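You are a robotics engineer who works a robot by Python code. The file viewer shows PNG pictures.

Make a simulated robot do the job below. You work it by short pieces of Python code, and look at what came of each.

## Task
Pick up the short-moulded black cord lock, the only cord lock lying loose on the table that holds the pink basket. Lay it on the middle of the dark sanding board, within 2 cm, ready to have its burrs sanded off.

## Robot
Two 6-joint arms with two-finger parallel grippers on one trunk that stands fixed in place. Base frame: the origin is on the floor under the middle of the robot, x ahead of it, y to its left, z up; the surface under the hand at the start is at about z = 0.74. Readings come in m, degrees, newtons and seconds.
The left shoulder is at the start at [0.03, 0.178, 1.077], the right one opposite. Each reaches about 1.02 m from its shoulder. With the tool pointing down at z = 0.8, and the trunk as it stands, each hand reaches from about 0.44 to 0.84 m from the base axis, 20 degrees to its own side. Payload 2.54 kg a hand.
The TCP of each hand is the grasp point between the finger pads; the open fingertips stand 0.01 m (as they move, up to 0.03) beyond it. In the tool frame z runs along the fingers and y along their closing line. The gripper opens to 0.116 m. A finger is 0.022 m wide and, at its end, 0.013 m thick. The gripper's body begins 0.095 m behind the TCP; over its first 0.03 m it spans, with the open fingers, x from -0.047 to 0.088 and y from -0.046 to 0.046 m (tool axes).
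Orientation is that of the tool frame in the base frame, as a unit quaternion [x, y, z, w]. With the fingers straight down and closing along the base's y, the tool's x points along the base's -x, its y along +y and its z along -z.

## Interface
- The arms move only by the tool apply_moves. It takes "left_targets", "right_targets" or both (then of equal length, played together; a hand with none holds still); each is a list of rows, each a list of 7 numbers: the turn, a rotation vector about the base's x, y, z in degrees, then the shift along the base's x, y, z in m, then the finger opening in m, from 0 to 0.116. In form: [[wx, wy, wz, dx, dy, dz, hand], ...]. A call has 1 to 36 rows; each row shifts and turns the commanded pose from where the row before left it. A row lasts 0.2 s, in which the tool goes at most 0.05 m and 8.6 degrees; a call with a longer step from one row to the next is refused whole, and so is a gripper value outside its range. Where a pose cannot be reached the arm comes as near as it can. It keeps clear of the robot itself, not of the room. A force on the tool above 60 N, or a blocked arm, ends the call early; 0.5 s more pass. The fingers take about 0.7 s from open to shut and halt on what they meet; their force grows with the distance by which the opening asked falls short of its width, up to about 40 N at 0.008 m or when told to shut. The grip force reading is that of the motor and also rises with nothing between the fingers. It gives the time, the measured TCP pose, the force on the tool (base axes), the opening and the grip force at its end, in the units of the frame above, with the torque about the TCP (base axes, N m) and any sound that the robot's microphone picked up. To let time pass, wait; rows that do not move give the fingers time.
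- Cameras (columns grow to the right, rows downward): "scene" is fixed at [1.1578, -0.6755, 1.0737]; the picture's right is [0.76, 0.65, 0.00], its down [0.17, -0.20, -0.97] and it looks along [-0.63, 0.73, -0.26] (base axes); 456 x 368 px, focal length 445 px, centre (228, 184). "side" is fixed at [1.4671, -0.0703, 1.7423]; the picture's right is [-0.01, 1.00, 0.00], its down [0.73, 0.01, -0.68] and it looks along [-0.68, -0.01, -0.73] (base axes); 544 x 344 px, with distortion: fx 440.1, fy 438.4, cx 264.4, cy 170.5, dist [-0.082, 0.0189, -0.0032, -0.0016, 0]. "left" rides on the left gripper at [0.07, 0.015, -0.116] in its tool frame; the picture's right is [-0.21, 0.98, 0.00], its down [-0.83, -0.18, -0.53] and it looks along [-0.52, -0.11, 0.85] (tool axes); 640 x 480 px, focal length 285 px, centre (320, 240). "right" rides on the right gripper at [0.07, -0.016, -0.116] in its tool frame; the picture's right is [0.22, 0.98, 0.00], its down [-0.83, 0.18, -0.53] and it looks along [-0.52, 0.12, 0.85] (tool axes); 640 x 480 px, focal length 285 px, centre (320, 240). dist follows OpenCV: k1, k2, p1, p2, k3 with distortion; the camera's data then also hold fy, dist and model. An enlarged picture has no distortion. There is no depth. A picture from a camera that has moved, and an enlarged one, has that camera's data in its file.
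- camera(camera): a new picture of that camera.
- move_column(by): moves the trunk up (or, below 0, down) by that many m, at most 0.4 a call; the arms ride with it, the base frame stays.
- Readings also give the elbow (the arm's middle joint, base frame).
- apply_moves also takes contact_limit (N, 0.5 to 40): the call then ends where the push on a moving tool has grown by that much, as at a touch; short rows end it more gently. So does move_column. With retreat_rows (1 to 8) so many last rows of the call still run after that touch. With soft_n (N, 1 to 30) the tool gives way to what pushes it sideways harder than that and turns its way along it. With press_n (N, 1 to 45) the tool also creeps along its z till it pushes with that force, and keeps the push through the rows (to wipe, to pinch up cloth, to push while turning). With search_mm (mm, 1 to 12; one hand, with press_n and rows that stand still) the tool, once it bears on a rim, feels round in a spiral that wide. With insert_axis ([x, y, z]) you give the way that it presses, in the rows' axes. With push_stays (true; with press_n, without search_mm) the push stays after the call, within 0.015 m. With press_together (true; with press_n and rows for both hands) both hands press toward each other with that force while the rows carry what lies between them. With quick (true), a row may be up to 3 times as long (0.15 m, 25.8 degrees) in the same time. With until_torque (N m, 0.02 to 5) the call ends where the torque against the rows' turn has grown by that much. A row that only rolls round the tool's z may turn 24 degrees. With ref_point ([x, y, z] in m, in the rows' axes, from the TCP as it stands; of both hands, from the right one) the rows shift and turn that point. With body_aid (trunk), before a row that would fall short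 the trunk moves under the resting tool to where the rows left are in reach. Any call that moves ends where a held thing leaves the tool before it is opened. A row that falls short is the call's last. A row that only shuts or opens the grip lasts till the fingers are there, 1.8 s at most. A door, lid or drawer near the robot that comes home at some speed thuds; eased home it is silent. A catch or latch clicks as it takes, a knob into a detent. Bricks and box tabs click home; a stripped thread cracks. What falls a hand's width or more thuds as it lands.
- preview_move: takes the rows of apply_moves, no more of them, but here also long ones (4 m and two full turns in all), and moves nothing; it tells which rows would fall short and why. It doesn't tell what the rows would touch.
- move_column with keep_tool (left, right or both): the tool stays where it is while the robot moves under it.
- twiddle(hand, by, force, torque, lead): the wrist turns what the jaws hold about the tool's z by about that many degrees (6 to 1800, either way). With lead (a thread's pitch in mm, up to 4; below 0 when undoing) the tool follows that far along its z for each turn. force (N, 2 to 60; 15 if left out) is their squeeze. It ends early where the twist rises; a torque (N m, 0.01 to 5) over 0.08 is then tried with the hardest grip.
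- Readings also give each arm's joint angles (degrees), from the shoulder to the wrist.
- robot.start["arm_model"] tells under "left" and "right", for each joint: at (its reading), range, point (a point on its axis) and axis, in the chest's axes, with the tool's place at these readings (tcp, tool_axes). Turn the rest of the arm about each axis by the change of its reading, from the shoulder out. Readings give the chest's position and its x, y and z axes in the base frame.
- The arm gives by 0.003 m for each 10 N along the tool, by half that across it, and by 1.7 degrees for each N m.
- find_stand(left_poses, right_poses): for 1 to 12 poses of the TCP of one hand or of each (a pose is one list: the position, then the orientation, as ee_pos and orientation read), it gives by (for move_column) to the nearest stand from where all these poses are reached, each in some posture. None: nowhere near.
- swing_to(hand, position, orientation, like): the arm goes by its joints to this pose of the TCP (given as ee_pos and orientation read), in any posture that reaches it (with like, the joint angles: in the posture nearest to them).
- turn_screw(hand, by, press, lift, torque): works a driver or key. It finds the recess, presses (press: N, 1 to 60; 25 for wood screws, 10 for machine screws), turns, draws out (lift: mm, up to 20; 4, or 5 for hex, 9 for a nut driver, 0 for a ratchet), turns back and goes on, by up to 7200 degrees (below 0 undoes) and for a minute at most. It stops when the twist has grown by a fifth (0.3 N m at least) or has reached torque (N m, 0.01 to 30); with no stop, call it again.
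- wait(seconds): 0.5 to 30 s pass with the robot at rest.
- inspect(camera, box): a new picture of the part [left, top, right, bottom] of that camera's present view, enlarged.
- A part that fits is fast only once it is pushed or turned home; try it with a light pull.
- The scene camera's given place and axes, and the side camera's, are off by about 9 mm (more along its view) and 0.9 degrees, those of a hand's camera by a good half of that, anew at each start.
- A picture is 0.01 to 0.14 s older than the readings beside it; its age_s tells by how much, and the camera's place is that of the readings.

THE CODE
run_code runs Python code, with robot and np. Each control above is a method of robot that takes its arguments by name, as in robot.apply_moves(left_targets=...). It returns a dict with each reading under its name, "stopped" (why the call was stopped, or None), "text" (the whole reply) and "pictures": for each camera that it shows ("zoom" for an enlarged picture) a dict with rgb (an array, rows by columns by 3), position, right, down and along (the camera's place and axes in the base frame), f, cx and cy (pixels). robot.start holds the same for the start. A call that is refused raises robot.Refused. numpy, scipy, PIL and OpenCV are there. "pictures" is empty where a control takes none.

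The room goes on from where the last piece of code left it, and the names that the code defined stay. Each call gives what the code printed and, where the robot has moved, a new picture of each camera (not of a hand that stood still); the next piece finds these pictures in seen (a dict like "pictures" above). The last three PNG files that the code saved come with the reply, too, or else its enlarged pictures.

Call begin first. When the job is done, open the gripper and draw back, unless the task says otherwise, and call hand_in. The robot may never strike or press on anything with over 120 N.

Request:
begin()

```text
The code runs in /workdir/runs/start0.
time: 0.0
left_ee_pos: [0.4936, 0.1747, 1.0279]
left_orientation: [0.001, 1.0, -0.001, -0.001]
left_wrist_force: [-0.7, 0.2, -0.6]
left_torque: [0.0, 0.01, 0.03]
left_opening: 0.1159
left_finger_force: 0.0
left_joint angles: [-0.5, 11.4, 0.0, 116.9, 0.0, 89.9, 0.5]
left_elbow: [0.1019, 0.1782, 1.4246]
right_ee_pos: [0.4913, -0.2378, 1.0089]
right_orientation: [0.0, 1.0, 0.0, 0.0]
right_wrist_force: [-0.8, 1.1, -0.7]
right_torque: [-0.04, 0.0, 0.01]
right_opening: 0.1161
right_finger_force: 0.0
right_joint angles: [7.4, 13.2, 0.0, 120.5, 0.0, 89.9, -7.5]
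right_elbow: [0.1098, -0.1894, 1.4205]
trunk travel left (down, up): [-0.125, 0.415]
chest position: [0.0017, -0.0002, 1.0759]
chest axes: [[1.0, 0.0004, -0.0025], [-0.0004, 1.0, 0.0001], [0.0025, -0.0001, 1.0]]
at 0 s; pictures: scene, right, left, side
```

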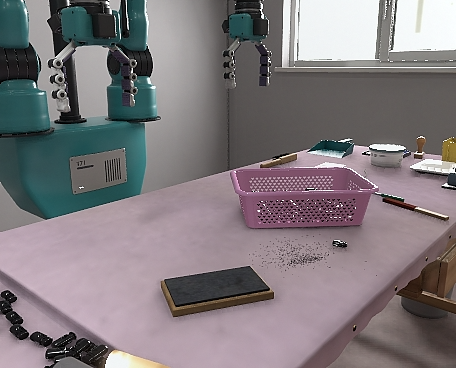

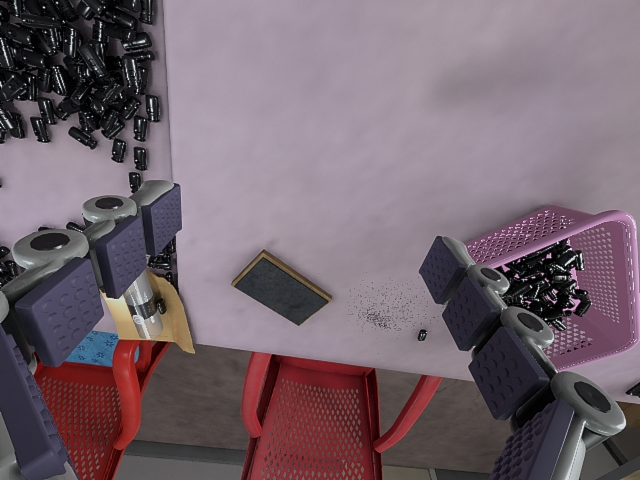

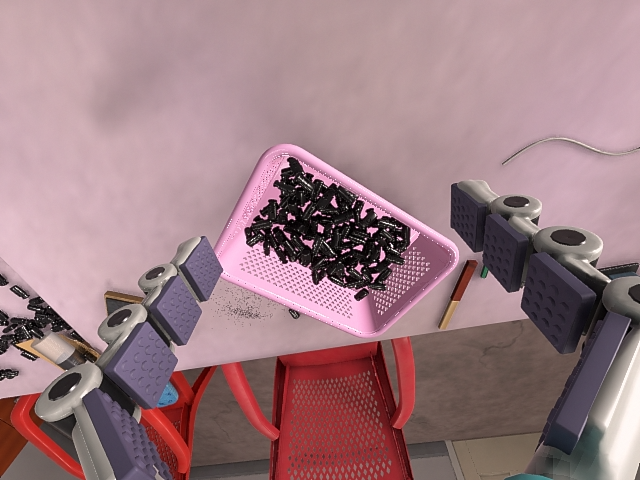

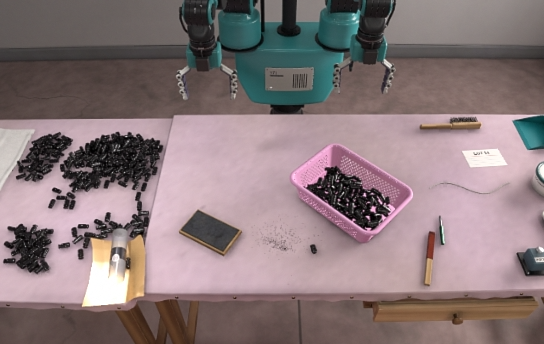

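```python
import numpy as np, cv2
from PIL import Image
S=robot.start
print(S.keys())
for k,p in S['pictures'].items():
    print(k,{a:(b if a!='rgb' else b.shape) for a,b in p.items()})
def ray(p,u,v):
    if 'dist' in p and p.get('dist') is not None:
        K=np.array([[p['f'],0,p['cx']],[0,p.get('fy',p['f']),p['cy']],[0,0,1.]])
        x,y=cv2.undistortPoints(np.array([[[u,v]]],float),K,np.array(p['dist'],float))[0,0]
    else:
        x=(u-p['cx'])/p['f'];y=(v-p['cy'])/p['f']
    d=np.array(p['along'])+x*np.array(p['right'])+y*np.array(p['down'])
    return np.array(p['position'],float),d/np.linalg.norm(d)
def onz(p,u,v,z):
    o,d=ray(p,u,v);return o+d*(z-o[2])/d[2]
def tri(obs):
    A=np.zeros((3,3));b=np.zeros(3)
    for p,u,v in obs:
        o,d=ray(p,u,v);M=np.eye(3)-np.outer(d,d);A+=M;b+=M@o
    X=np.linalg.solve(A,b)
    return X,[round(float(np.linalg.norm(np.cross(X-ray(p,u,v)[0],ray(p,u,v)[1]))),4) for p,u,v in obs]
P=S['pictures']
obs=[(P['scene'],339.5,243.5),(P['right'],422.5,335),(P['left'],294,313.5),(P['side'],313.5,249)]
print(tri(obs))
for o in obs: print(onz(*o,0.746))
obs=[(P['scene'],216.5,285),(P['right'],281,289),(P['side'],210,230)]
print(tri(obs))
z1=robot.inspect(camera='scene',box=[300,215,380,275])
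z2=robot.inspect(camera='side',box=[270,215,360,275])
z3=robot.inspect(camera='right',box=[220,230,460,370])
```

```text
dict_keys(['stopped', 'text', 'time', 'left_ee_pos', 'left_orientation', 'left_wrist_force', 'left_torque', 'left_opening', 'left_finger_force', 'left_joint angles', 'left_elbow', 'right_ee_pos', 'right_orientation', 'right_wrist_force', 'right_torque', 'right_opening', 'right_finger_force', 'right_joint angles', 'right_elbow', 'trunk travel left (down, up)', 'chest position', 'chest axes', 'pictures', 'arm_model'])
scene {'position': array([ 1.1578, -0.6755,  1.0737]), 'right': array([0.7579, 0.6524, 0.    ]), 'down': array([ 0.1706, -0.1982, -0.9652]), 'along': array([-0.6297,  0.7315, -0.2616]), 'f': 444.6, 'cx': 228.0, 'cy': 184.0, 'age_s': 0.11, 'rgb': (368, 456, 3)}
right {'position': array([ 0.4216, -0.2533,  1.125 ]), 'right': array([-2.158e-01,  9.764e-01,  4.000e-04]), 'down': array([0.8263, 0.1825, 0.5328]), 'along': array([ 0.5202,  0.1153, -0.8462]), 'f': 285.1, 'cx': 320.0, 'cy': 240.0, 'age_s': 0.034, 'rgb': (480, 640, 3)}
left {'position': array([0.4222, 0.1907, 1.1446]), 'right': array([ 0.2129,  0.9771, -0.    ]), 'down': array([ 0.8259, -0.1799,  0.5343]), 'along': array([ 0.5221, -0.1138, -0.8453]), 'f': 285.1, 'cx': 320.0, 'cy': 240.0, 'age_s': 0.042, 'rgb': (480, 640, 3)}
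side {'position': array([ 1.4671, -0.0703,  1.7423]), 'right': array([-0.0104,  0.9999,  0.    ]), 'down': array([ 0.73  ,  0.0076, -0.6834]), 'along': array([-0.6833, -0.0071, -0.7301]), 'f': 440.1, 'cx': 264.4, 'cy': 170.5, 'fy': 438.4, 'dist': array([-0.082 ,  0.0189, -0.0032, -0.0016,  0.    ]), 'model': 'radial', 'age_s': 0.102, 'rgb': (344, 544, 3)}
(array([0.82045253, 0.04807534, 0.7493522 ]), [0.0089, 0.0069, 0.0037, 0.0063])
[0.80827435 0.05289747 0.746     ]
[0.82862492 0.04555477 0.746     ]
[0.82533481 0.05026478 0.746     ]
[0.82139015 0.05403281 0.746     ]
(array([ 0.76153939, -0.23695234,  0.75444849]), [0.0056, 0.0099, 0.0114])
at 0 s; pictures: 002_zoom.png, 003_zoom.png, 004_zoom.png
```

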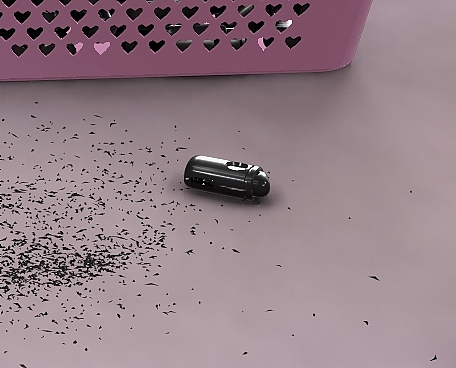

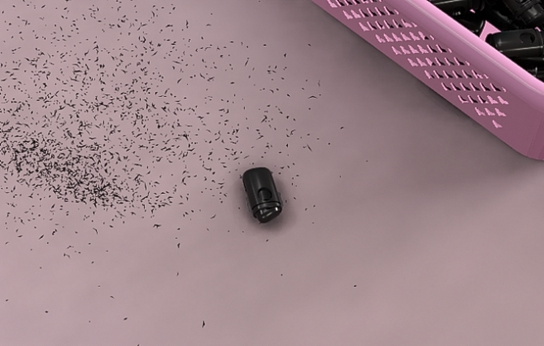

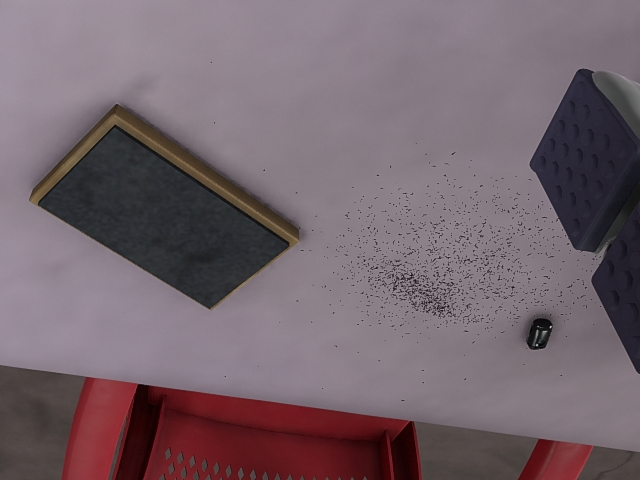

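```python
from scipy.spatial.transform import Rotation as R
# basket rim corners
print(tri([(P['left'],283,145),(P['side'],333,145)]))
print(tri([(P['left'],458,252),(P['side'],412,193)]))
print(tri([(P['left'],373,336),(P['side'],365,240),(P['scene'],377,188)]))
print(tri([(P['side'],291,179),(P['scene'],235,192)]))
for z in (0.80,0.82,0.84):
    print(z,[onz(P['side'],u,v,z).round(3) for u,v in [(333,145),(412,193),(365,240),(291,179)]])
def quat(yaw,tilt=0):
    # tool down, tilt>0: fingers point forward
    return (R.from_euler('z',yaw,degrees=True)*R.from_euler('y',-tilt,degrees=True)*R.from_quat([0,1,0,0]))
for tilt in (0,10,20):
  for hand in ('right','left'):
    poses=[[0.823,0.05,0.75]+list(quat(12,tilt).as_quat()),[0.823,0.05,0.86]+list(quat(12,tilt).as_quat()),[0.76,-0.237,0.77]+list(quat(0,tilt).as_quat())]
    try:
        r=robot.find_stand(**{hand+'_poses':poses});print(tilt,hand,r['text'])
    except Exception as e: print(e)
print(S['arm_model'])
z=robot.inspect(camera='scene',box=[140,240,300,340])
```

```text
(array([0.49204569, 0.13094041, 0.81627533]), [0.0019, 0.0019])
(array([0.68427604, 0.33064423, 0.81797065]), [0.0003, 0.0003])
(array([0.82850904, 0.18539768, 0.8214887 ]), [0.0089, 0.0141, 0.0123])
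(array([ 0.61501031, -0.00768122,  0.81503205]), [0.0132, 0.0132])
0.8 [array([0.474, 0.133, 0.8  ]), array([0.669, 0.339, 0.8  ]), array([0.829, 0.182, 0.8  ]), array([ 0.618, -0.002,  0.8  ])]
0.82 [array([0.495, 0.128, 0.82 ]), array([0.686, 0.33 , 0.82 ]), array([0.842, 0.177, 0.82 ]), array([ 0.636, -0.004,  0.82 ])]
0.84 [array([0.516, 0.124, 0.84 ]), array([0.703, 0.321, 0.84 ]), array([0.856, 0.171, 0.84 ]), array([ 0.654, -0.005,  0.84 ])]
0 right by: None
0 left by: None
10 right by: None
10 left by: None
20 right by: None
20 left by: None
{'left': {'at': [-0.47, 11.37, 0.0, 116.89, 0.0, 89.91, 0.49], 'range': [[-129.0, 129.0], [-52.0, 84.0], [0.0, 0.0], [28.0, 167.0], [-164.0, 164.0], [-115.0, 115.0], [-172.0, 172.0]], 'point': [[0.0277, 0.1783, -0.1624], [0.0273, 0.1783, 0.0014], [0.0479, 0.1781, 0.1054], [0.0961, 0.1778, 0.3482], [0.3876, 0.1754, 0.2013], [0.4876, 0.1745, 0.2016], [0.4878, 0.1745, 0.1366]], 'axis': [[-0.0025, 0.0001, 1.0], [0.0, 0.0, 0.0], [0.0, 0.0, 0.0], [0.0, 0.0, 0.0], [-1.0, 0.0082, -0.0025], [0.0082, 1.0, -0.0001], [-0.0041, 0.0001, 1.0]], 'slides': [False, False, False, False, False, False, False], 'tcp': [0.4886, 0.1745, -0.0434], 'tool_axes': [[-1.0, -0.0004, -0.0041], [-0.0004, 1.0, -0.0001], [0.0041, -0.0001, -1.0]]}, 'right': {'at': [7.44, 13.2, 0.0, 120.5, 0.0, 89.91, -7.46], 'range': [[-129.0, 129.0], [-52.0, 84.0], [0.0, 0.0], [28.0, 167.0], [-164.0, 164.0], [-115.0, 115.0], [-172.0, 172.0]], 'point': [[0.0277, -0.178, -0.1623], [0.0273, -0.178, 0.0014], [0.0511, -0.1811, 0.1048], [0.1065, -0.1884, 0.3459], [0.3858, -0.2248, 0.1809], [0.4849, -0.2378, 0.1812], [0.4852, -0.2378, 0.1162]], 'axis': [[0.0025, -0.0001, -1.0], [0.0, 0.0, 0.0], [0.0, 0.0, 0.0], [0.0, 0.0, 0.0], [0.9916, -0.1295, 0.0025], [0.1295, 0.9916, 0.0003], [0.0041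, -0.0003, -1.0]], 'slides': [False, False, False, False, False, False, False], 'tcp': [0.4859, -0.2378, -0.0638], 'tool_axes': [[-1.0, -0.0004, -0.0041], [-0.0004, 1.0, -0.0003], [0.0041, -0.0003, -1.0]]}}
at 0 s; pictures: scene, side, 011_zoom.png
```

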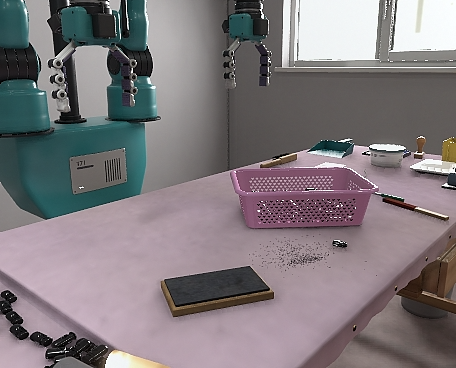

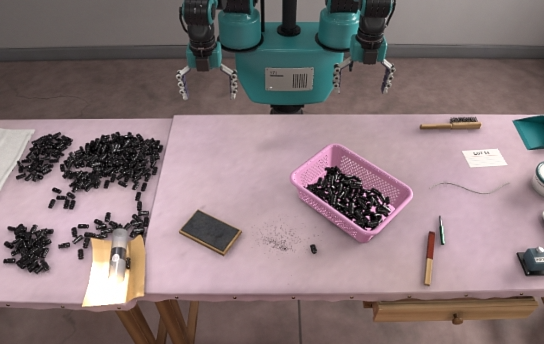

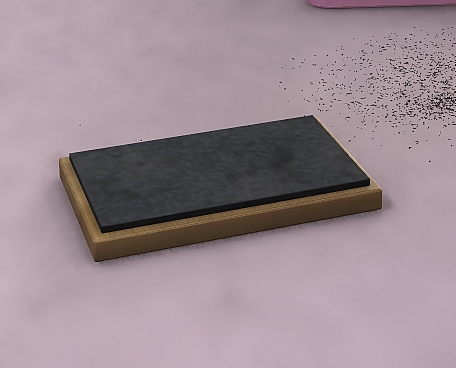

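```python
for hand in ('right','left'):
  for name,pos,yaw in (('lock',[0.823,0.05,0.75],12),('lockup',[0.80,0.045,0.85],12),('board',[0.76,-0.237,0.77],0)):
    out=[]
    for tilt in (0,10,15,20,25,30,40):
        r=robot.find_stand(**{hand+'_poses':[pos+list(quat(yaw,tilt).as_quat())]});out.append((tilt,r['text']))
    print(hand,name,out)
```

```text
right lock [(0, 'by: None'), (10, 'by: None'), (15, 'by: None'), (20, 'by: None'), (25, 'by: -0.1'), (30, 'by: -0.1'), (40, 'by: -0.1')]
right lockup [(0, 'by: None'), (10, 'by: None'), (15, 'by: 0.0'), (20, 'by: 0.0'), (25, 'by: 0.0'), (30, 'by: 0.0'), (40, 'by: 0.0')]
right board [(0, 'by: 0.0'), (10, 'by: 0.0'), (15, 'by: 0.0'), (20, 'by: 0.0'), (25, 'by: 0.0'), (30, 'by: 0.0'), (40, 'by: 0.0')]
left lock [(0, 'by: None'), (10, 'by: None'), (15, 'by: None'), (20, 'by: 0.0'), (25, 'by: -0.1'), (30, 'by: -0.1'), (40, 'by: -0.1')]
left lockup [(0, 'by: None'), (10, 'by: None'), (15, 'by: 0.0'), (20, 'by: 0.0'), (25, 'by: 0.0'), (30, 'by: 0.0'), (40, 'by: 0.0')]
left board [(0, 'by: None'), (10, 'by: None'), (15, 'by: None'), (20, 'by: None'), (25, 'by: None'), (30, 'by: None'), (40, 'by: None')]
at 0 s; pictures: scene, side
```

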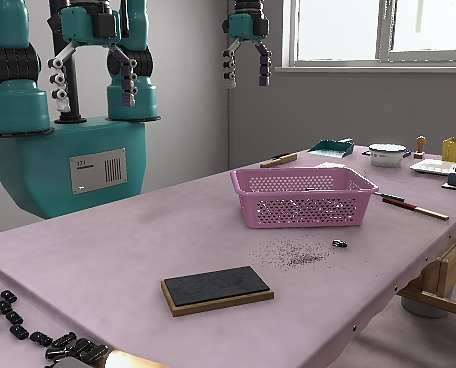

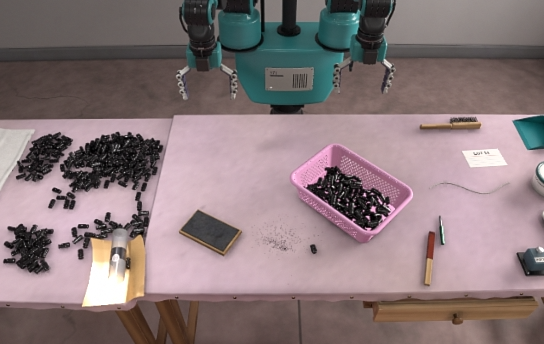

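```python
zs=z2['pictures']['zoom'];zr=z3['pictures']['zoom'];zc=z1['pictures']['zoom']
for p,a,b in ((zs,(256,171),(268,217)),(zr,(543,320),(536,347)),(zc,(187,171),(269,186))):
    A=onz(p,*a,0.747);B=onz(p,*b,0.747);d=B-A
    print(A.round(4),B.round(4),np.linalg.norm(d),np.degrees(np.arctan2(d[1],d[0])))
print(onz(P['side'],280,114,0.74))
a=robot.inspect(camera='scene',box=[20,0,180,130])
b=robot.inspect(camera='side',box=[160,10,280,110])
c=robot.inspect(camera='side',box=[270,135,430,270])
```

```text
[0.8092 0.052  0.747 ] [0.8346 0.056  0.747 ] 0.025673735870531646 8.891262815220582
[0.8134 0.0411 0.747 ] [0.8427 0.0481 0.747 ] 0.03006133594917821 13.492768869165245
[0.798  0.0459 0.747 ] [0.8243 0.0519 0.747 ] 0.027023858343208463 12.956006218700413
[ 0.25281674 -0.02749393  0.74      ]
at 0 s; pictures: 056_zoom.png, 057_zoom.png, 058_zoom.png
```

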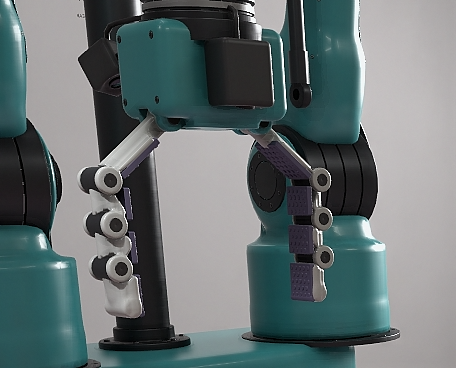

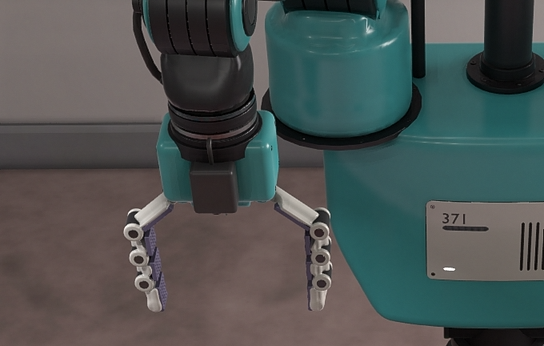

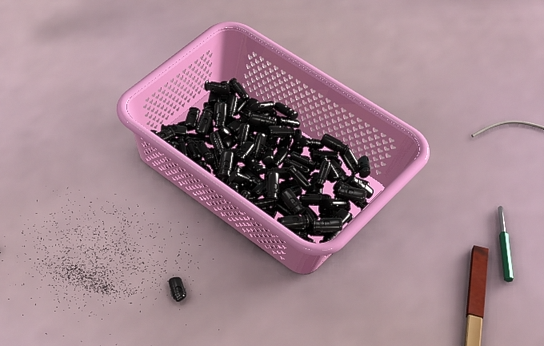

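```python
print('chest plate',tri([(P['side'],289,78),(P['scene'],98,171)]))
zb=c['pictures']['zoom']
for uv in [(118,108),(124,126),(200,183),(300,255),(325,254)]:
    print(onz(zb,*uv,0.815).round(3))
def show(r,h='right'):
    print({k:r[k] for k in r if k.startswith(h) and 'joint' not in k and 'elbow' not in k},r['stopped'],r['time'])
    print(r[h+'_joint angles'],r[h+'_elbow'],r['chest position'])
r=robot.apply_moves(right_targets=[[0,0,0,0,0,0,0.04]]);show(r)
a1=robot.inspect(camera='scene',box=[20,0,180,130])
r=robot.apply_moves(right_targets=[[0,0,0,0,0,0,0.012]]);show(r)
a2=robot.inspect(camera='scene',box=[20,0,180,130])
a3=robot.inspect(camera='side',box=[160,10,280,110])
```

```text
chest plate (array([0.09027729, 0.00690241, 0.7817055 ]), [0.0013, 0.0013])
[ 0.627 -0.006  0.815]
[0.654 0.    0.815]
[0.734 0.079 0.815]
[0.825 0.172 0.815]
[0.824 0.198 0.815]
{'right_ee_pos': [0.4898, -0.2378, 1.01], 'right_orientation': [0.0, 1.0, 0.0, 0.0], 'right_wrist_force': [0.1, 0.0, 1.2], 'right_mean force': [0.13, 0.02, -0.1], 'right_torque': [0.0, 0.0, 0.0], 'right_opening': 0.0396, 'right_finger_force': 0.1} None 1.7
[7.5, 13.0, 0.0, 120.3, 0.0, 90.0, -7.5] [0.1068, -0.1902, 1.4232] [0.0016, -0.0002, 1.0759]
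{'right_ee_pos': [0.4901, -0.2386, 1.0097], 'right_orientation': [-0.001, 1.0, 0.0, -0.002], 'right_wrist_force': [0.1, -0.5, -1.2], 'right_mean force': [0.29, 0.21, 0.11], 'right_torque': [0.04, 0.04, -0.05], 'right_opening': 0.0116, 'right_finger_force': 0.1} None 2.5
[7.4, 13.0, 0.0, 120.3, 0.0, 90.1, -7.4] [0.1068, -0.1902, 1.4232] [0.0017, -0.0002, 1.0759]
at 2 s; pictures: scene, right, side, 060_zoom.png, 062_zoom.png, 063_zoom.png
```

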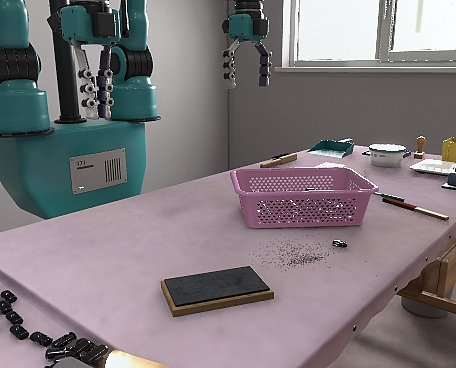

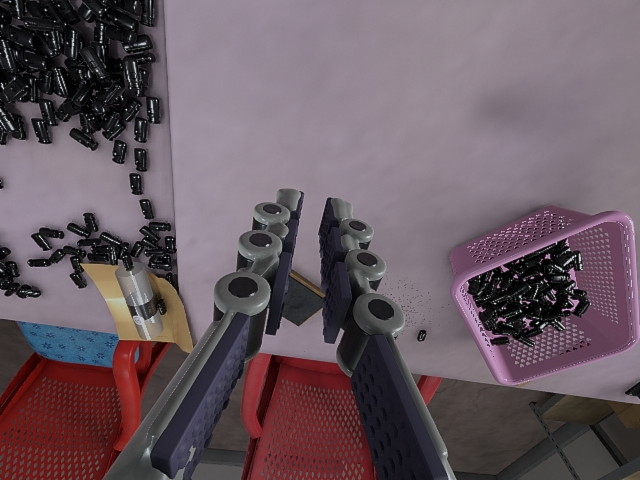

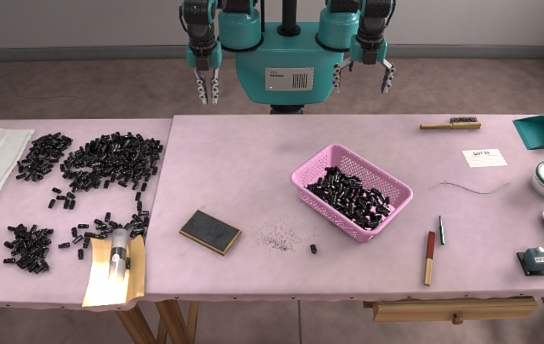

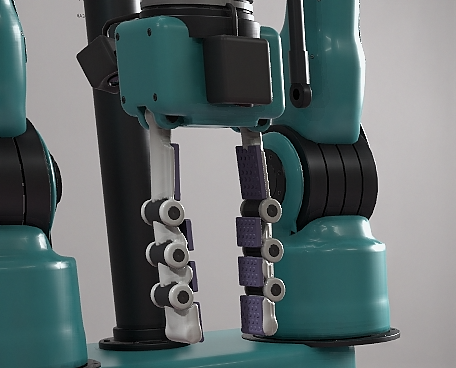

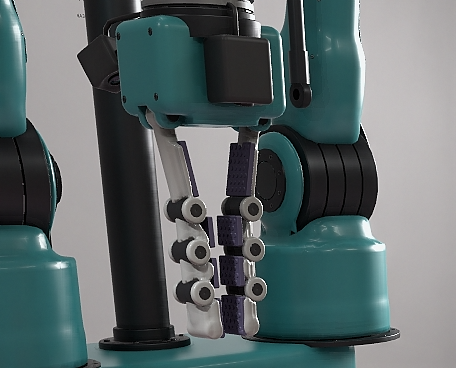

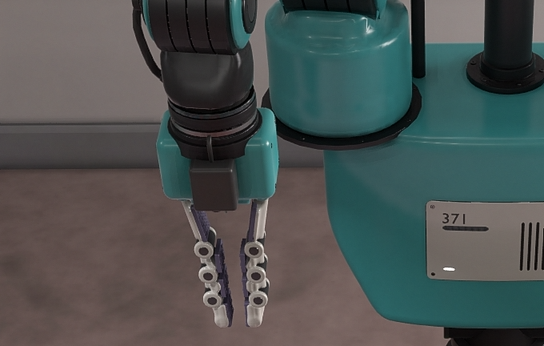

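```python
last=None
def upd(r):
    global last; last=r; return r
def rows_to(pos,rot,op,step=0.03,astep=5,cur=None):
    cur=cur or last
    p0=np.array(cur['right_ee_pos']);R0=R.from_quat(cur['right_orientation'])
    d=np.array(pos)-p0;w=(rot*R0.inv()).as_rotvec(degrees=True)
    n=int(max(1,np.ceil(np.linalg.norm(d)/step),np.ceil(np.linalg.norm(w)/astep)))
    return [list(map(float,list(w/n)+list(d/n)+[op])) for i in range(n)]
def goto(pos,rot,op,step=0.03,astep=5,**kw):
    rows=rows_to(pos,rot,op,step,astep)
    r=upd(robot.apply_moves(right_targets=rows,**kw));show(r);return r
r=upd(robot.move_column(by=-0.1,keep_tool='both'));print(r['text'])
rows=rows_to([0.76,-0.237,0.88],quat(0,10),0.116)
print(robot.preview_move(right_targets=rows)['text'])
```

```text
time: 4.4
left_ee_pos: [0.4943, 0.1753, 1.0284]
left_orientation: [0.001, 1.0, -0.001, -0.001]
left_wrist_force: [-0.3, 0.0, -0.6]
left_torque: [0.03, 0.0, -0.03]
left_opening: 0.1159
left_finger_force: 0.1
left_joint angles: [-0.5, 6.3, 0.0, 99.4, 0.0, 90.0, 0.5]
left_elbow: [0.0687, 0.1803, 1.3325]
right_ee_pos: [0.4897, -0.2375, 1.0111]
right_orientation: [-0.001, 1.0, 0.0, -0.002]
right_wrist_force: [-0.5, 0.0, -0.1]
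right_torque: [0.02, 0.03, 0.06]
right_opening: 0.0116
right_finger_force: 0.1
right_joint angles: [7.4, 7.0, 0.0, 102.6, 0.0, 90.1, -7.4]
right_elbow: [0.0727, -0.1866, 1.3318]
trunk travel left (down, up): [-0.025, 0.515]
chest position: [0.0012, -0.0004, 0.9781]
chest axes: [[1.0, 0.0, -0.0024], [0.0, 1.0, 0.0001], [0.0024, -0.0001, 1.0]]
every row is in reach
at 4 s; pictures: scene, side
```

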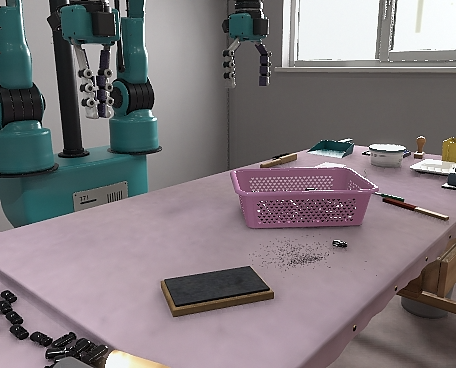

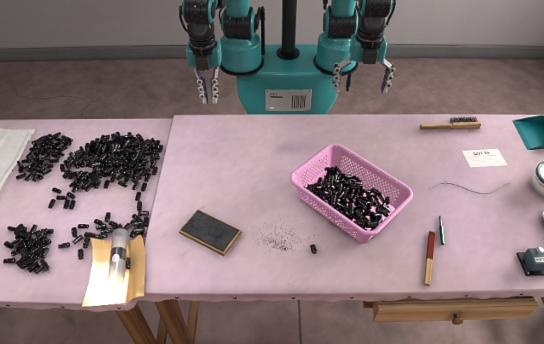

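```python
r=goto([0.74,-0.237,0.87],quat(0,0),0.116)
B1=robot.camera(camera='right')['pictures']['right']
Image.fromarray(B1['rgb']).resize((1280,960),Image.LANCZOS).save('b1.png')
```

```text
{'right_ee_pos': [0.7383, -0.2373, 0.8685], 'right_orientation': [0.001, 1.0, -0.001, 0.001], 'right_wrist_force': [0.5, 0.1, 0.5], 'right_torque': [-0.01, 0.0, 0.0], 'right_opening': 0.1162, 'right_finger_force': 0.1} None 7.0
[4.7, 54.5, 0.0, 101.9, 0.0, 89.8, -4.7] [0.3174, -0.2046, 1.1822] [0.0023, 0.0003, 0.9774]
at 7 s; pictures: scene, right, side, b1.png
```

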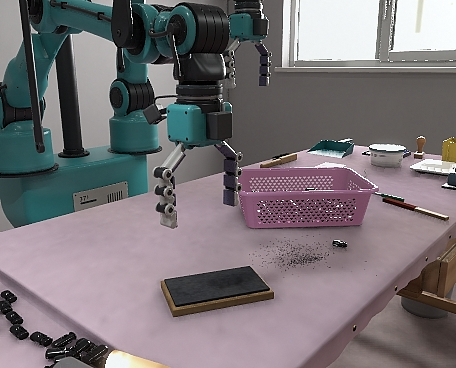

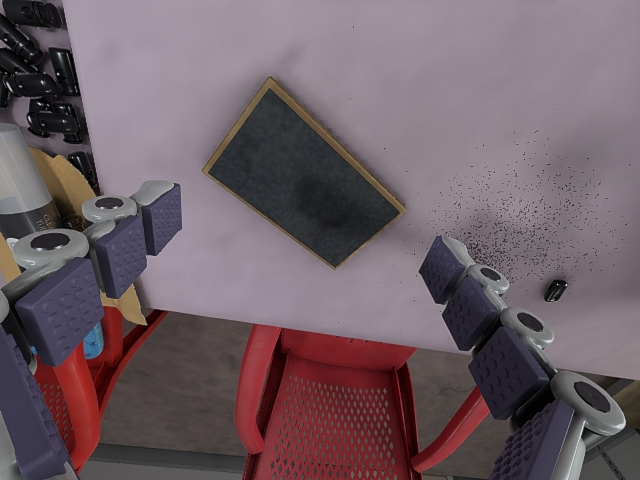

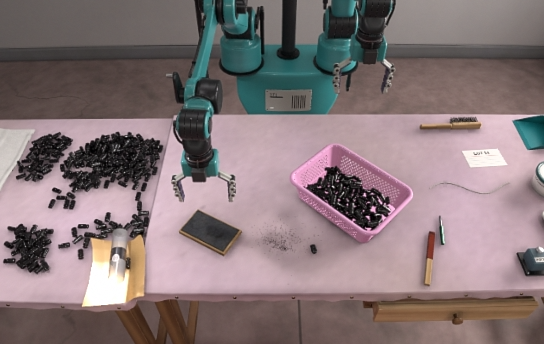

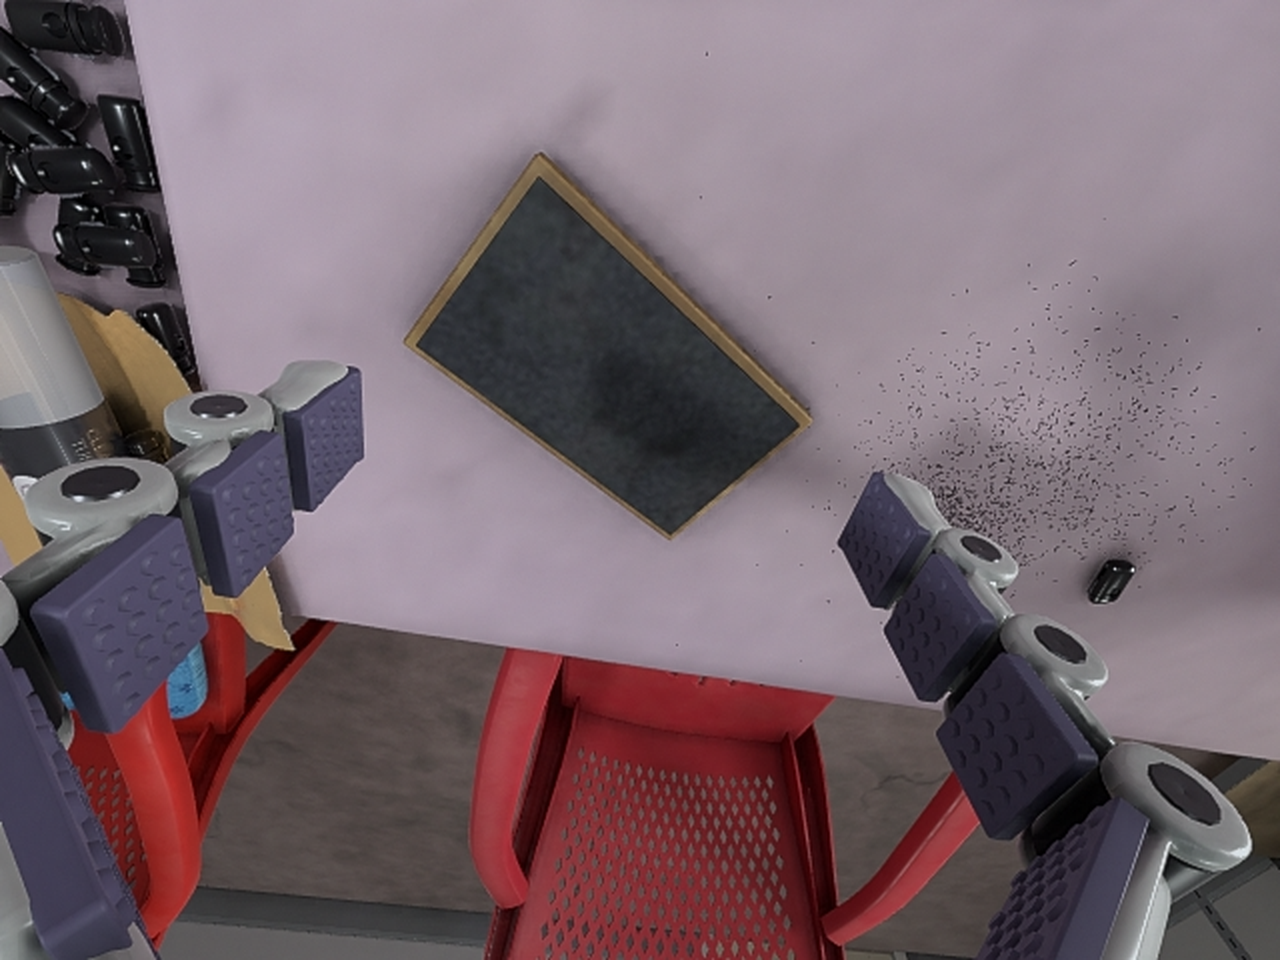

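```python
zbd=z['pictures']['zoom'] if isinstance(z,dict) else None
c1=[(540,177),(797,424),(673,533),(416,345)]
c0=[(115,125),(290,244),(210,307),(39,205)]
cs=[(69,153),(313,116),(370,180),(103,227)]
C=[]
for a_,b_,s_ in zip(c1,c0,cs):
    X,e=tri([(B1,a_[0]/2,a_[1]/2),(zr,*b_)]);C.append(X);print(X.round(4),e,onz(zbd,*s_,0.757).round(4))
print('centre',np.mean(C,0))
print('lock',tri([(B1,1111/2,581/2),(zr,539.5,333.5)]))
rows=rows_to([0.785,0.035,0.88],quat(13,25),0.06)
print(robot.preview_move(right_targets=rows+[[0,0,0,0.02,0.01,-0.11,0.06]])['text'])
```

```text
[ 0.6934 -0.2834  0.7632] [0.0005, 0.0005] [ 0.6829 -0.2726  0.757 ]
[ 0.7641 -0.1621  0.7628] [0.0003, 0.0003] [ 0.7539 -0.1522  0.757 ]
[ 0.8294 -0.2022  0.7675] [0.0007, 0.0007] [ 0.8219 -0.1919  0.757 ]
[ 0.7617 -0.3228  0.767 ] [0.0001, 0.0001] [ 0.7522 -0.3123  0.757 ]
centre [ 0.7621524  -0.24261865  0.76513992]
lock (array([0.81948689, 0.03839808, 0.75503372]), [0.0002, 0.0002])
every row is in reach
at 7 s; pictures: scene, side
```

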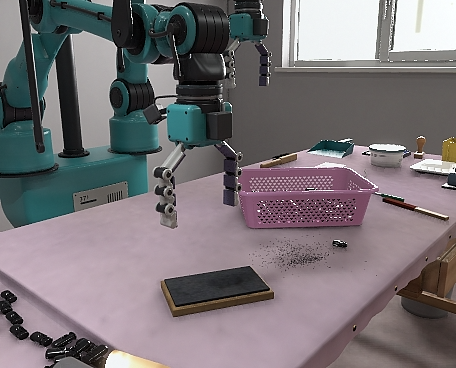

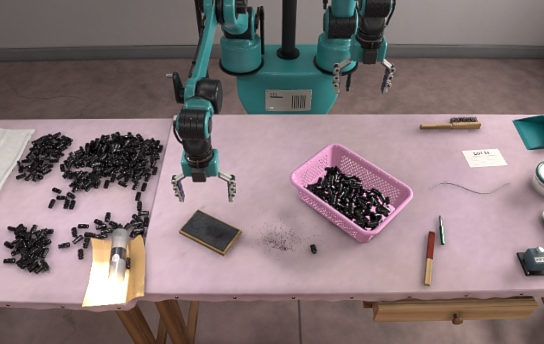

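```python
r=goto([0.785,0.035,0.88],quat(13,25),0.05)
L1=robot.camera(camera='right')['pictures']['right']
Lz1=robot.inspect(camera='right',box=[240,60,400,180])['pictures']['zoom']
```

```text
{'right_ee_pos': [0.7893, 0.0353, 0.8796], 'right_orientation': [-0.11, 0.97, 0.024, 0.216], 'right_wrist_force': [-0.7, 0.8, 0.5], 'right_torque': [0.02, -0.02, 0.04], 'right_opening': 0.0496, 'right_finger_force': 0.1} None 9.6
[-16.2, 49.8, 0.0, 108.3, -1.7, 64.7, 3.6] [0.2885, -0.102, 1.2059] [0.0025, 0.0, 0.9777]
at 10 s; pictures: scene, right, side, 075_zoom.png
```

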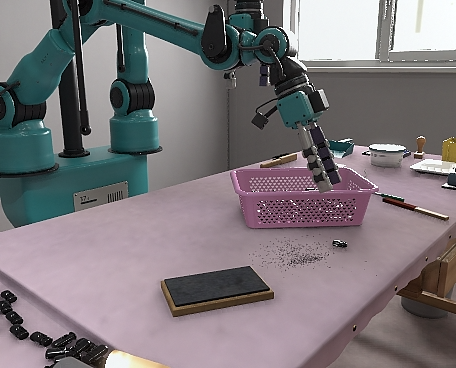

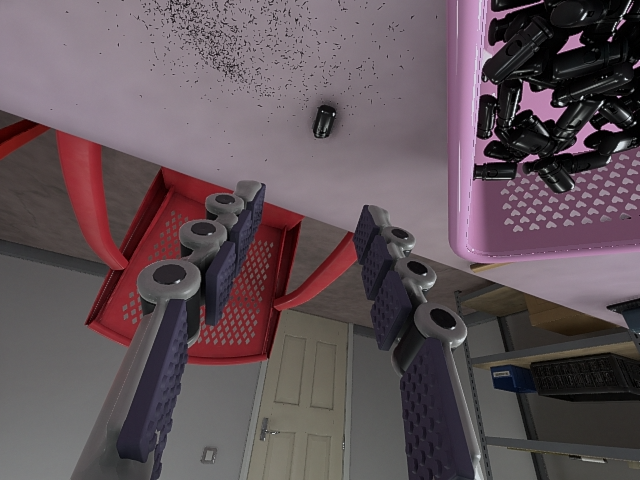

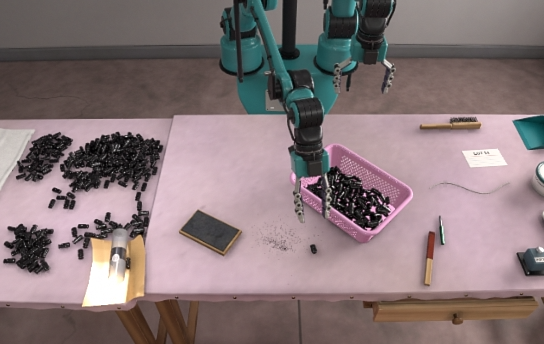

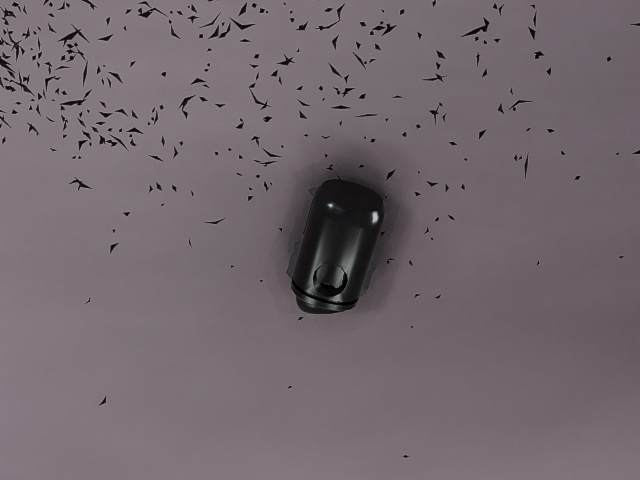

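```python
def proj(p,X):
    d=np.array(X)-p['position'];zz=d@p['along'];return np.array([p['cx']+p['f']*(d@p['right'])/zz,p['cy']+p['f']*(d@p['down'])/zz])
print(tri([(B1,1111/2,581/2),(zr,539.5,333.5),(Lz1,338,247)]))
print(tri([(B1,1111/2,581/2),(Lz1,338,247)]))
for zz in (0.747,0.752):
    A=onz(Lz1,350,200,zz);B=onz(Lz1,324,300,zz);d=B-A;print(A,B,np.degrees(np.arctan2(d[1],d[0])),np.linalg.norm(d),np.linalg.norm(onz(Lz1,305,235,zz)-onz(Lz1,376,255,zz)))
print('rim',[onz(L1,*uv,0.815).round(3) for uv in [(447,5),(447,120),(449,235)]])
def toolpt(r,v): return np.array(r['right_ee_pos'])+R.from_quat(r['right_orientation']).apply(v)
for s in (-1,1):
    for x in (0.011,-0.011):
        print(s,x,proj(L1,toolpt(last,[x,s*0.0248,0.029])).round(1))
Lz2=robot.inspect(camera='right',box=[220,150,420,300])['pictures']['zoom']
```

```text
(array([0.81680471, 0.03707428, 0.75566174]), [0.0021, 0.0012, 0.0032])
(array([0.81694504, 0.03764027, 0.75439201]), [0.0026, 0.0026])
[0.8081628  0.03662082 0.747     ] [0.8315774  0.04162462 0.747     ] 12.062889108776115 0.023943299470354635 0.015044127950999056
[0.80512032 0.03560104 0.752     ] [0.82797071 0.04048426 0.752     ] 12.062889108776137 0.02336635249516535 0.01468161884374607
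rim [array([0.706, 0.045, 0.815]), array([0.743, 0.081, 0.815]), array([0.82 , 0.159, 0.815])]
-1 0.011 [279.6 184.5]
-1 -0.011 [274.2 219.8]
1 0.011 [368.  202.8]
1 -0.011 [356.8 235.6]
at 10 s; pictures: 077_zoom.png
```

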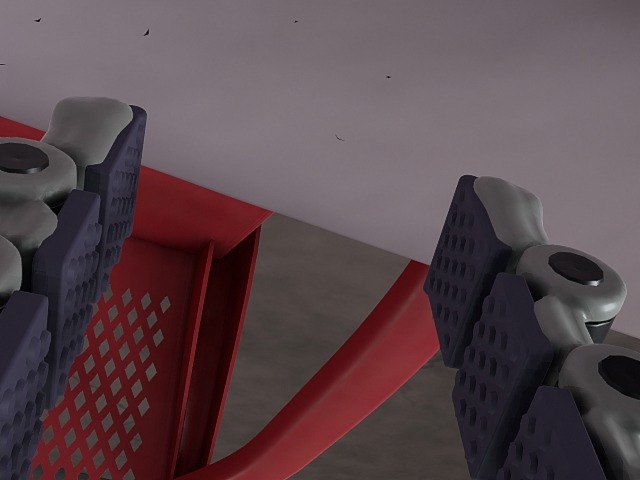

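```python
XL=np.array([0.819,0.043,0.748])
def grasp(tilt,yaw=13,h=0.0,fwd=0.004):
    Q=quat(yaw,tilt);a=np.array([np.cos(np.radians(yaw)),np.sin(np.radians(yaw)),0])
    tip=np.array([XL[0],XL[1],0.74+0.0015+0.011*np.sin(np.radians(tilt))+h])+a*fwd
    return tip-Q.apply([0,0,0.029]),Q
for t in (12,15,18,20,22,25):
    p_,Q=grasp(t)
    print(t,p_.round(4),robot.preview_move(right_targets=rows_to(p_,Q,0.04))['text'])
```

```text
12 [0.817  0.0425 0.7722] every row is in reach
15 [0.8156 0.0422 0.7724] every row is in reach
18 [0.8142 0.0419 0.7725] every row is in reach
20 [0.8132 0.0417 0.7725] every row is in reach
22 [0.8123 0.0415 0.7725] every row is in reach
25 [0.811  0.0411 0.7724] every row is in reach
at 10 s; pictures: scene, side
```

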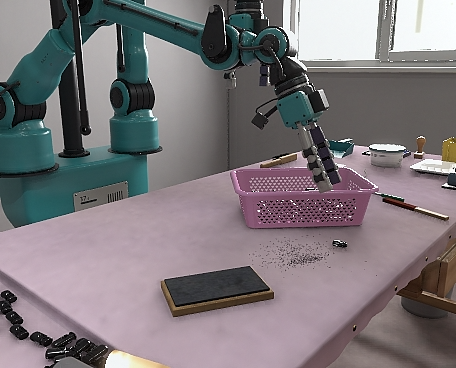

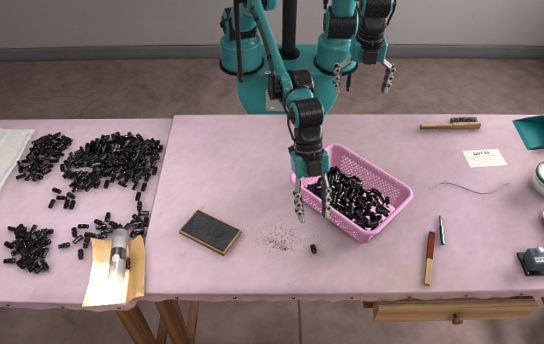

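```python
p_,Q=grasp(15,h=0.045)
r=goto(p_,Q,0.04,step=0.015,astep=3)
r=upd(robot.wait(seconds=0.5));show(r)
L2=robot.camera(camera='right')['pictures']['right']
Lz3=robot.inspect(camera='right',box=[240,110,400,230])['pictures']['zoom']
sc=robot.inspect(camera='scene',box=[250,140,390,270])['pictures']['zoom']
sd=robot.inspect(camera='side',box=[260,170,380,270])['pictures']['zoom']
```

```text
{'right_ee_pos': [0.8128, 0.0428, 0.8178], 'right_orientation': [-0.112, 0.985, 0.015, 0.128], 'right_wrist_force': [-0.6, -0.3, -0.5], 'right_torque': [0.0, -0.03, 0.02], 'right_opening': 0.0397, 'right_finger_force': 0.0} None 11.1
[-16.0, 67.3, 0.0, 99.9, -0.7, 75.0, 3.2] [0.3419, -0.0893, 1.1143] [0.0027, 0.0001, 0.9777]
{'right_ee_pos': [0.8127, 0.0427, 0.8176], 'right_orientation': [-0.112, 0.985, 0.016, 0.128], 'right_wrist_force': [0.0, -0.8, 0.4], 'right_mean force': [-0.13, 0.03, -0.29], 'right_torque': [0.0, 0.02, -0.03], 'right_opening': 0.0397, 'right_finger_force': 0.0} None 11.6
[-16.0, 67.3, 0.0, 99.9, -0.7, 75.0, 3.2] [0.3419, -0.0893, 1.1143] [0.0027, 0.0001, 0.9777]
at 12 s; pictures: scene, right, side, 088_zoom.png, 089_zoom.png, 090_zoom.png
```

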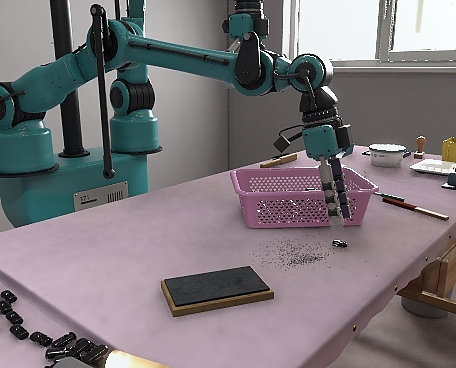

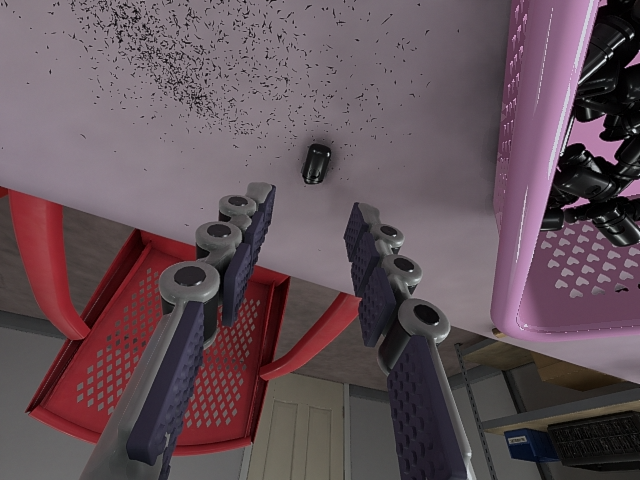

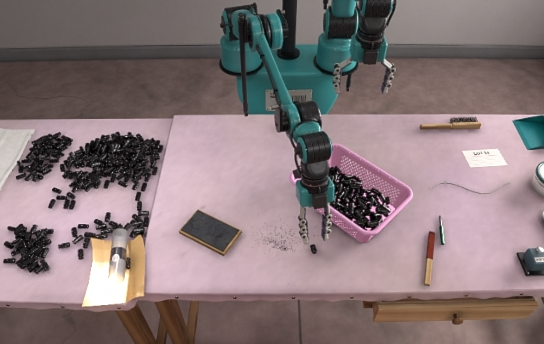

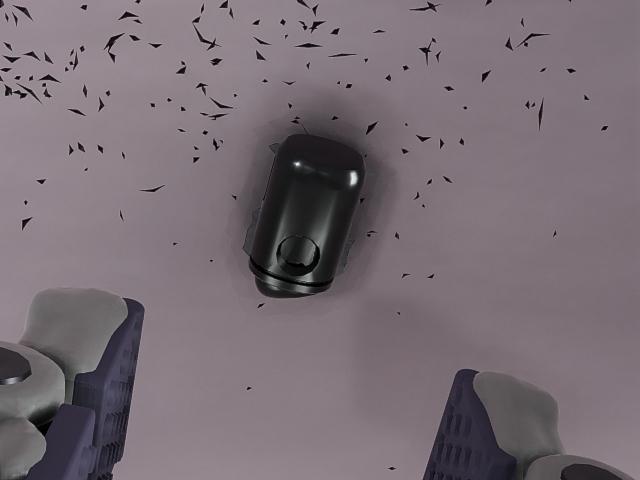

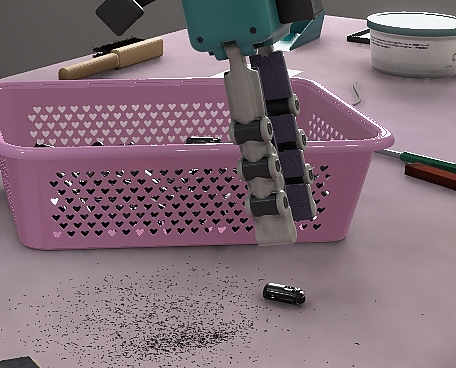

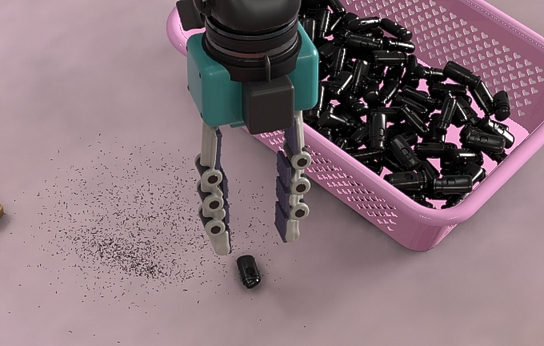

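```python
T,e=tri([(sc,287.5,233),(sd,256.5,246)]);Lk,e2=tri([(sc,284,294),(sd,249,271)])
tip=toolpt(last,[0,0,0.029])
print(T,e,Lk,e2,'tip kin',tip,'lock',Lk-T+tip)
# hand camera, shifted so that the fingertips match
def corr(p,dx=0.0046,dy=0.0):
    q=dict(p);q['position']=np.array(p['position'])+dx*np.array(p['right'])+dy*np.array(p['down']);return q
print([proj(corr(Lz3),toolpt(last,[0.011,s*0.022,0.029])).round(0) for s in (-1,1)],'obs (143,303),(457,372)')
print(tri([(corr(B1),1111/2,581/2),(corr(zr),539.5,333.5),(corr(Lz1),338,247),(corr(Lz3),307,216)]))
for zz in (0.747,0.752,0.755): print(onz(corr(Lz3),307,216,zz))
print('rim',[onz(corr(L2),*uv,0.818).round(3) for uv in [(530,2),(515,150),(492,310)]], 'cam',L2['position'])
```

```text
[0.81399451 0.05620774 0.78352184] [0.0079, 0.0079] [0.81290421 0.05457934 0.7423513 ] [0.0053, 0.0053] tip kin [0.81991297 0.0444466  0.78956569] lock [0.81882267 0.0428182  0.74839515]
[array([146., 294.]), array([462., 359.])] obs (143,303),(457,372)
(array([0.81436891, 0.04108428, 0.75589821]), [0.0032, 0.002, 0.0031, 0.002])
[0.81731852 0.04309585 0.747     ]
[0.81436531 0.0420778  0.752     ]
[0.81259338 0.04146697 0.755     ]
rim [array([0.71 , 0.057, 0.818]), array([0.739, 0.088, 0.818]), array([0.82 , 0.167, 0.818])] cam [0.7217 0.0053 0.9124]
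at 12 s; pictures: none, as the robot has not moved
```

```python
rows=[[0,0,0,0.0002,-0.0001,-0.006,0.04]]*5+[[0,0,0,0,0,-0.002,0.04]]*5
r=upd(robot.apply_moves(right_targets=rows,contact_limit=3));show(r)
print(toolpt(last,[0,0,0.029]))
Lz4=robot.inspect(camera='right',box=[240,150,400,270])['pictures']['zoom']
sc=robot.inspect(camera='scene',box=[300,205,380,270])['pictures']['zoom']
sd=robot.inspect(camera='side',box=[270,210,360,270])['pictures']['zoom']
```

```text
{'right_ee_pos': [0.8141, 0.0415, 0.7768], 'right_orientation': [-0.112, 0.985, 0.016, 0.128], 'right_wrist_force': [1.0, 0.4, 0.1], 'right_torque': [0.02, -0.05, 0.03], 'right_opening': 0.0397, 'right_finger_force': 0.1} None 14.3
[-15.8, 70.2, 0.0, 104.3, -0.7, 75.0, 3.0] [0.3515, -0.0872, 1.0969] [0.0027, 0.0001, 0.9777]
[0.82131297 0.0432466  0.74876569]
at 14 s; pictures: scene, right, side, 093_zoom.png, 094_zoom.png, 095_zoom.png
```

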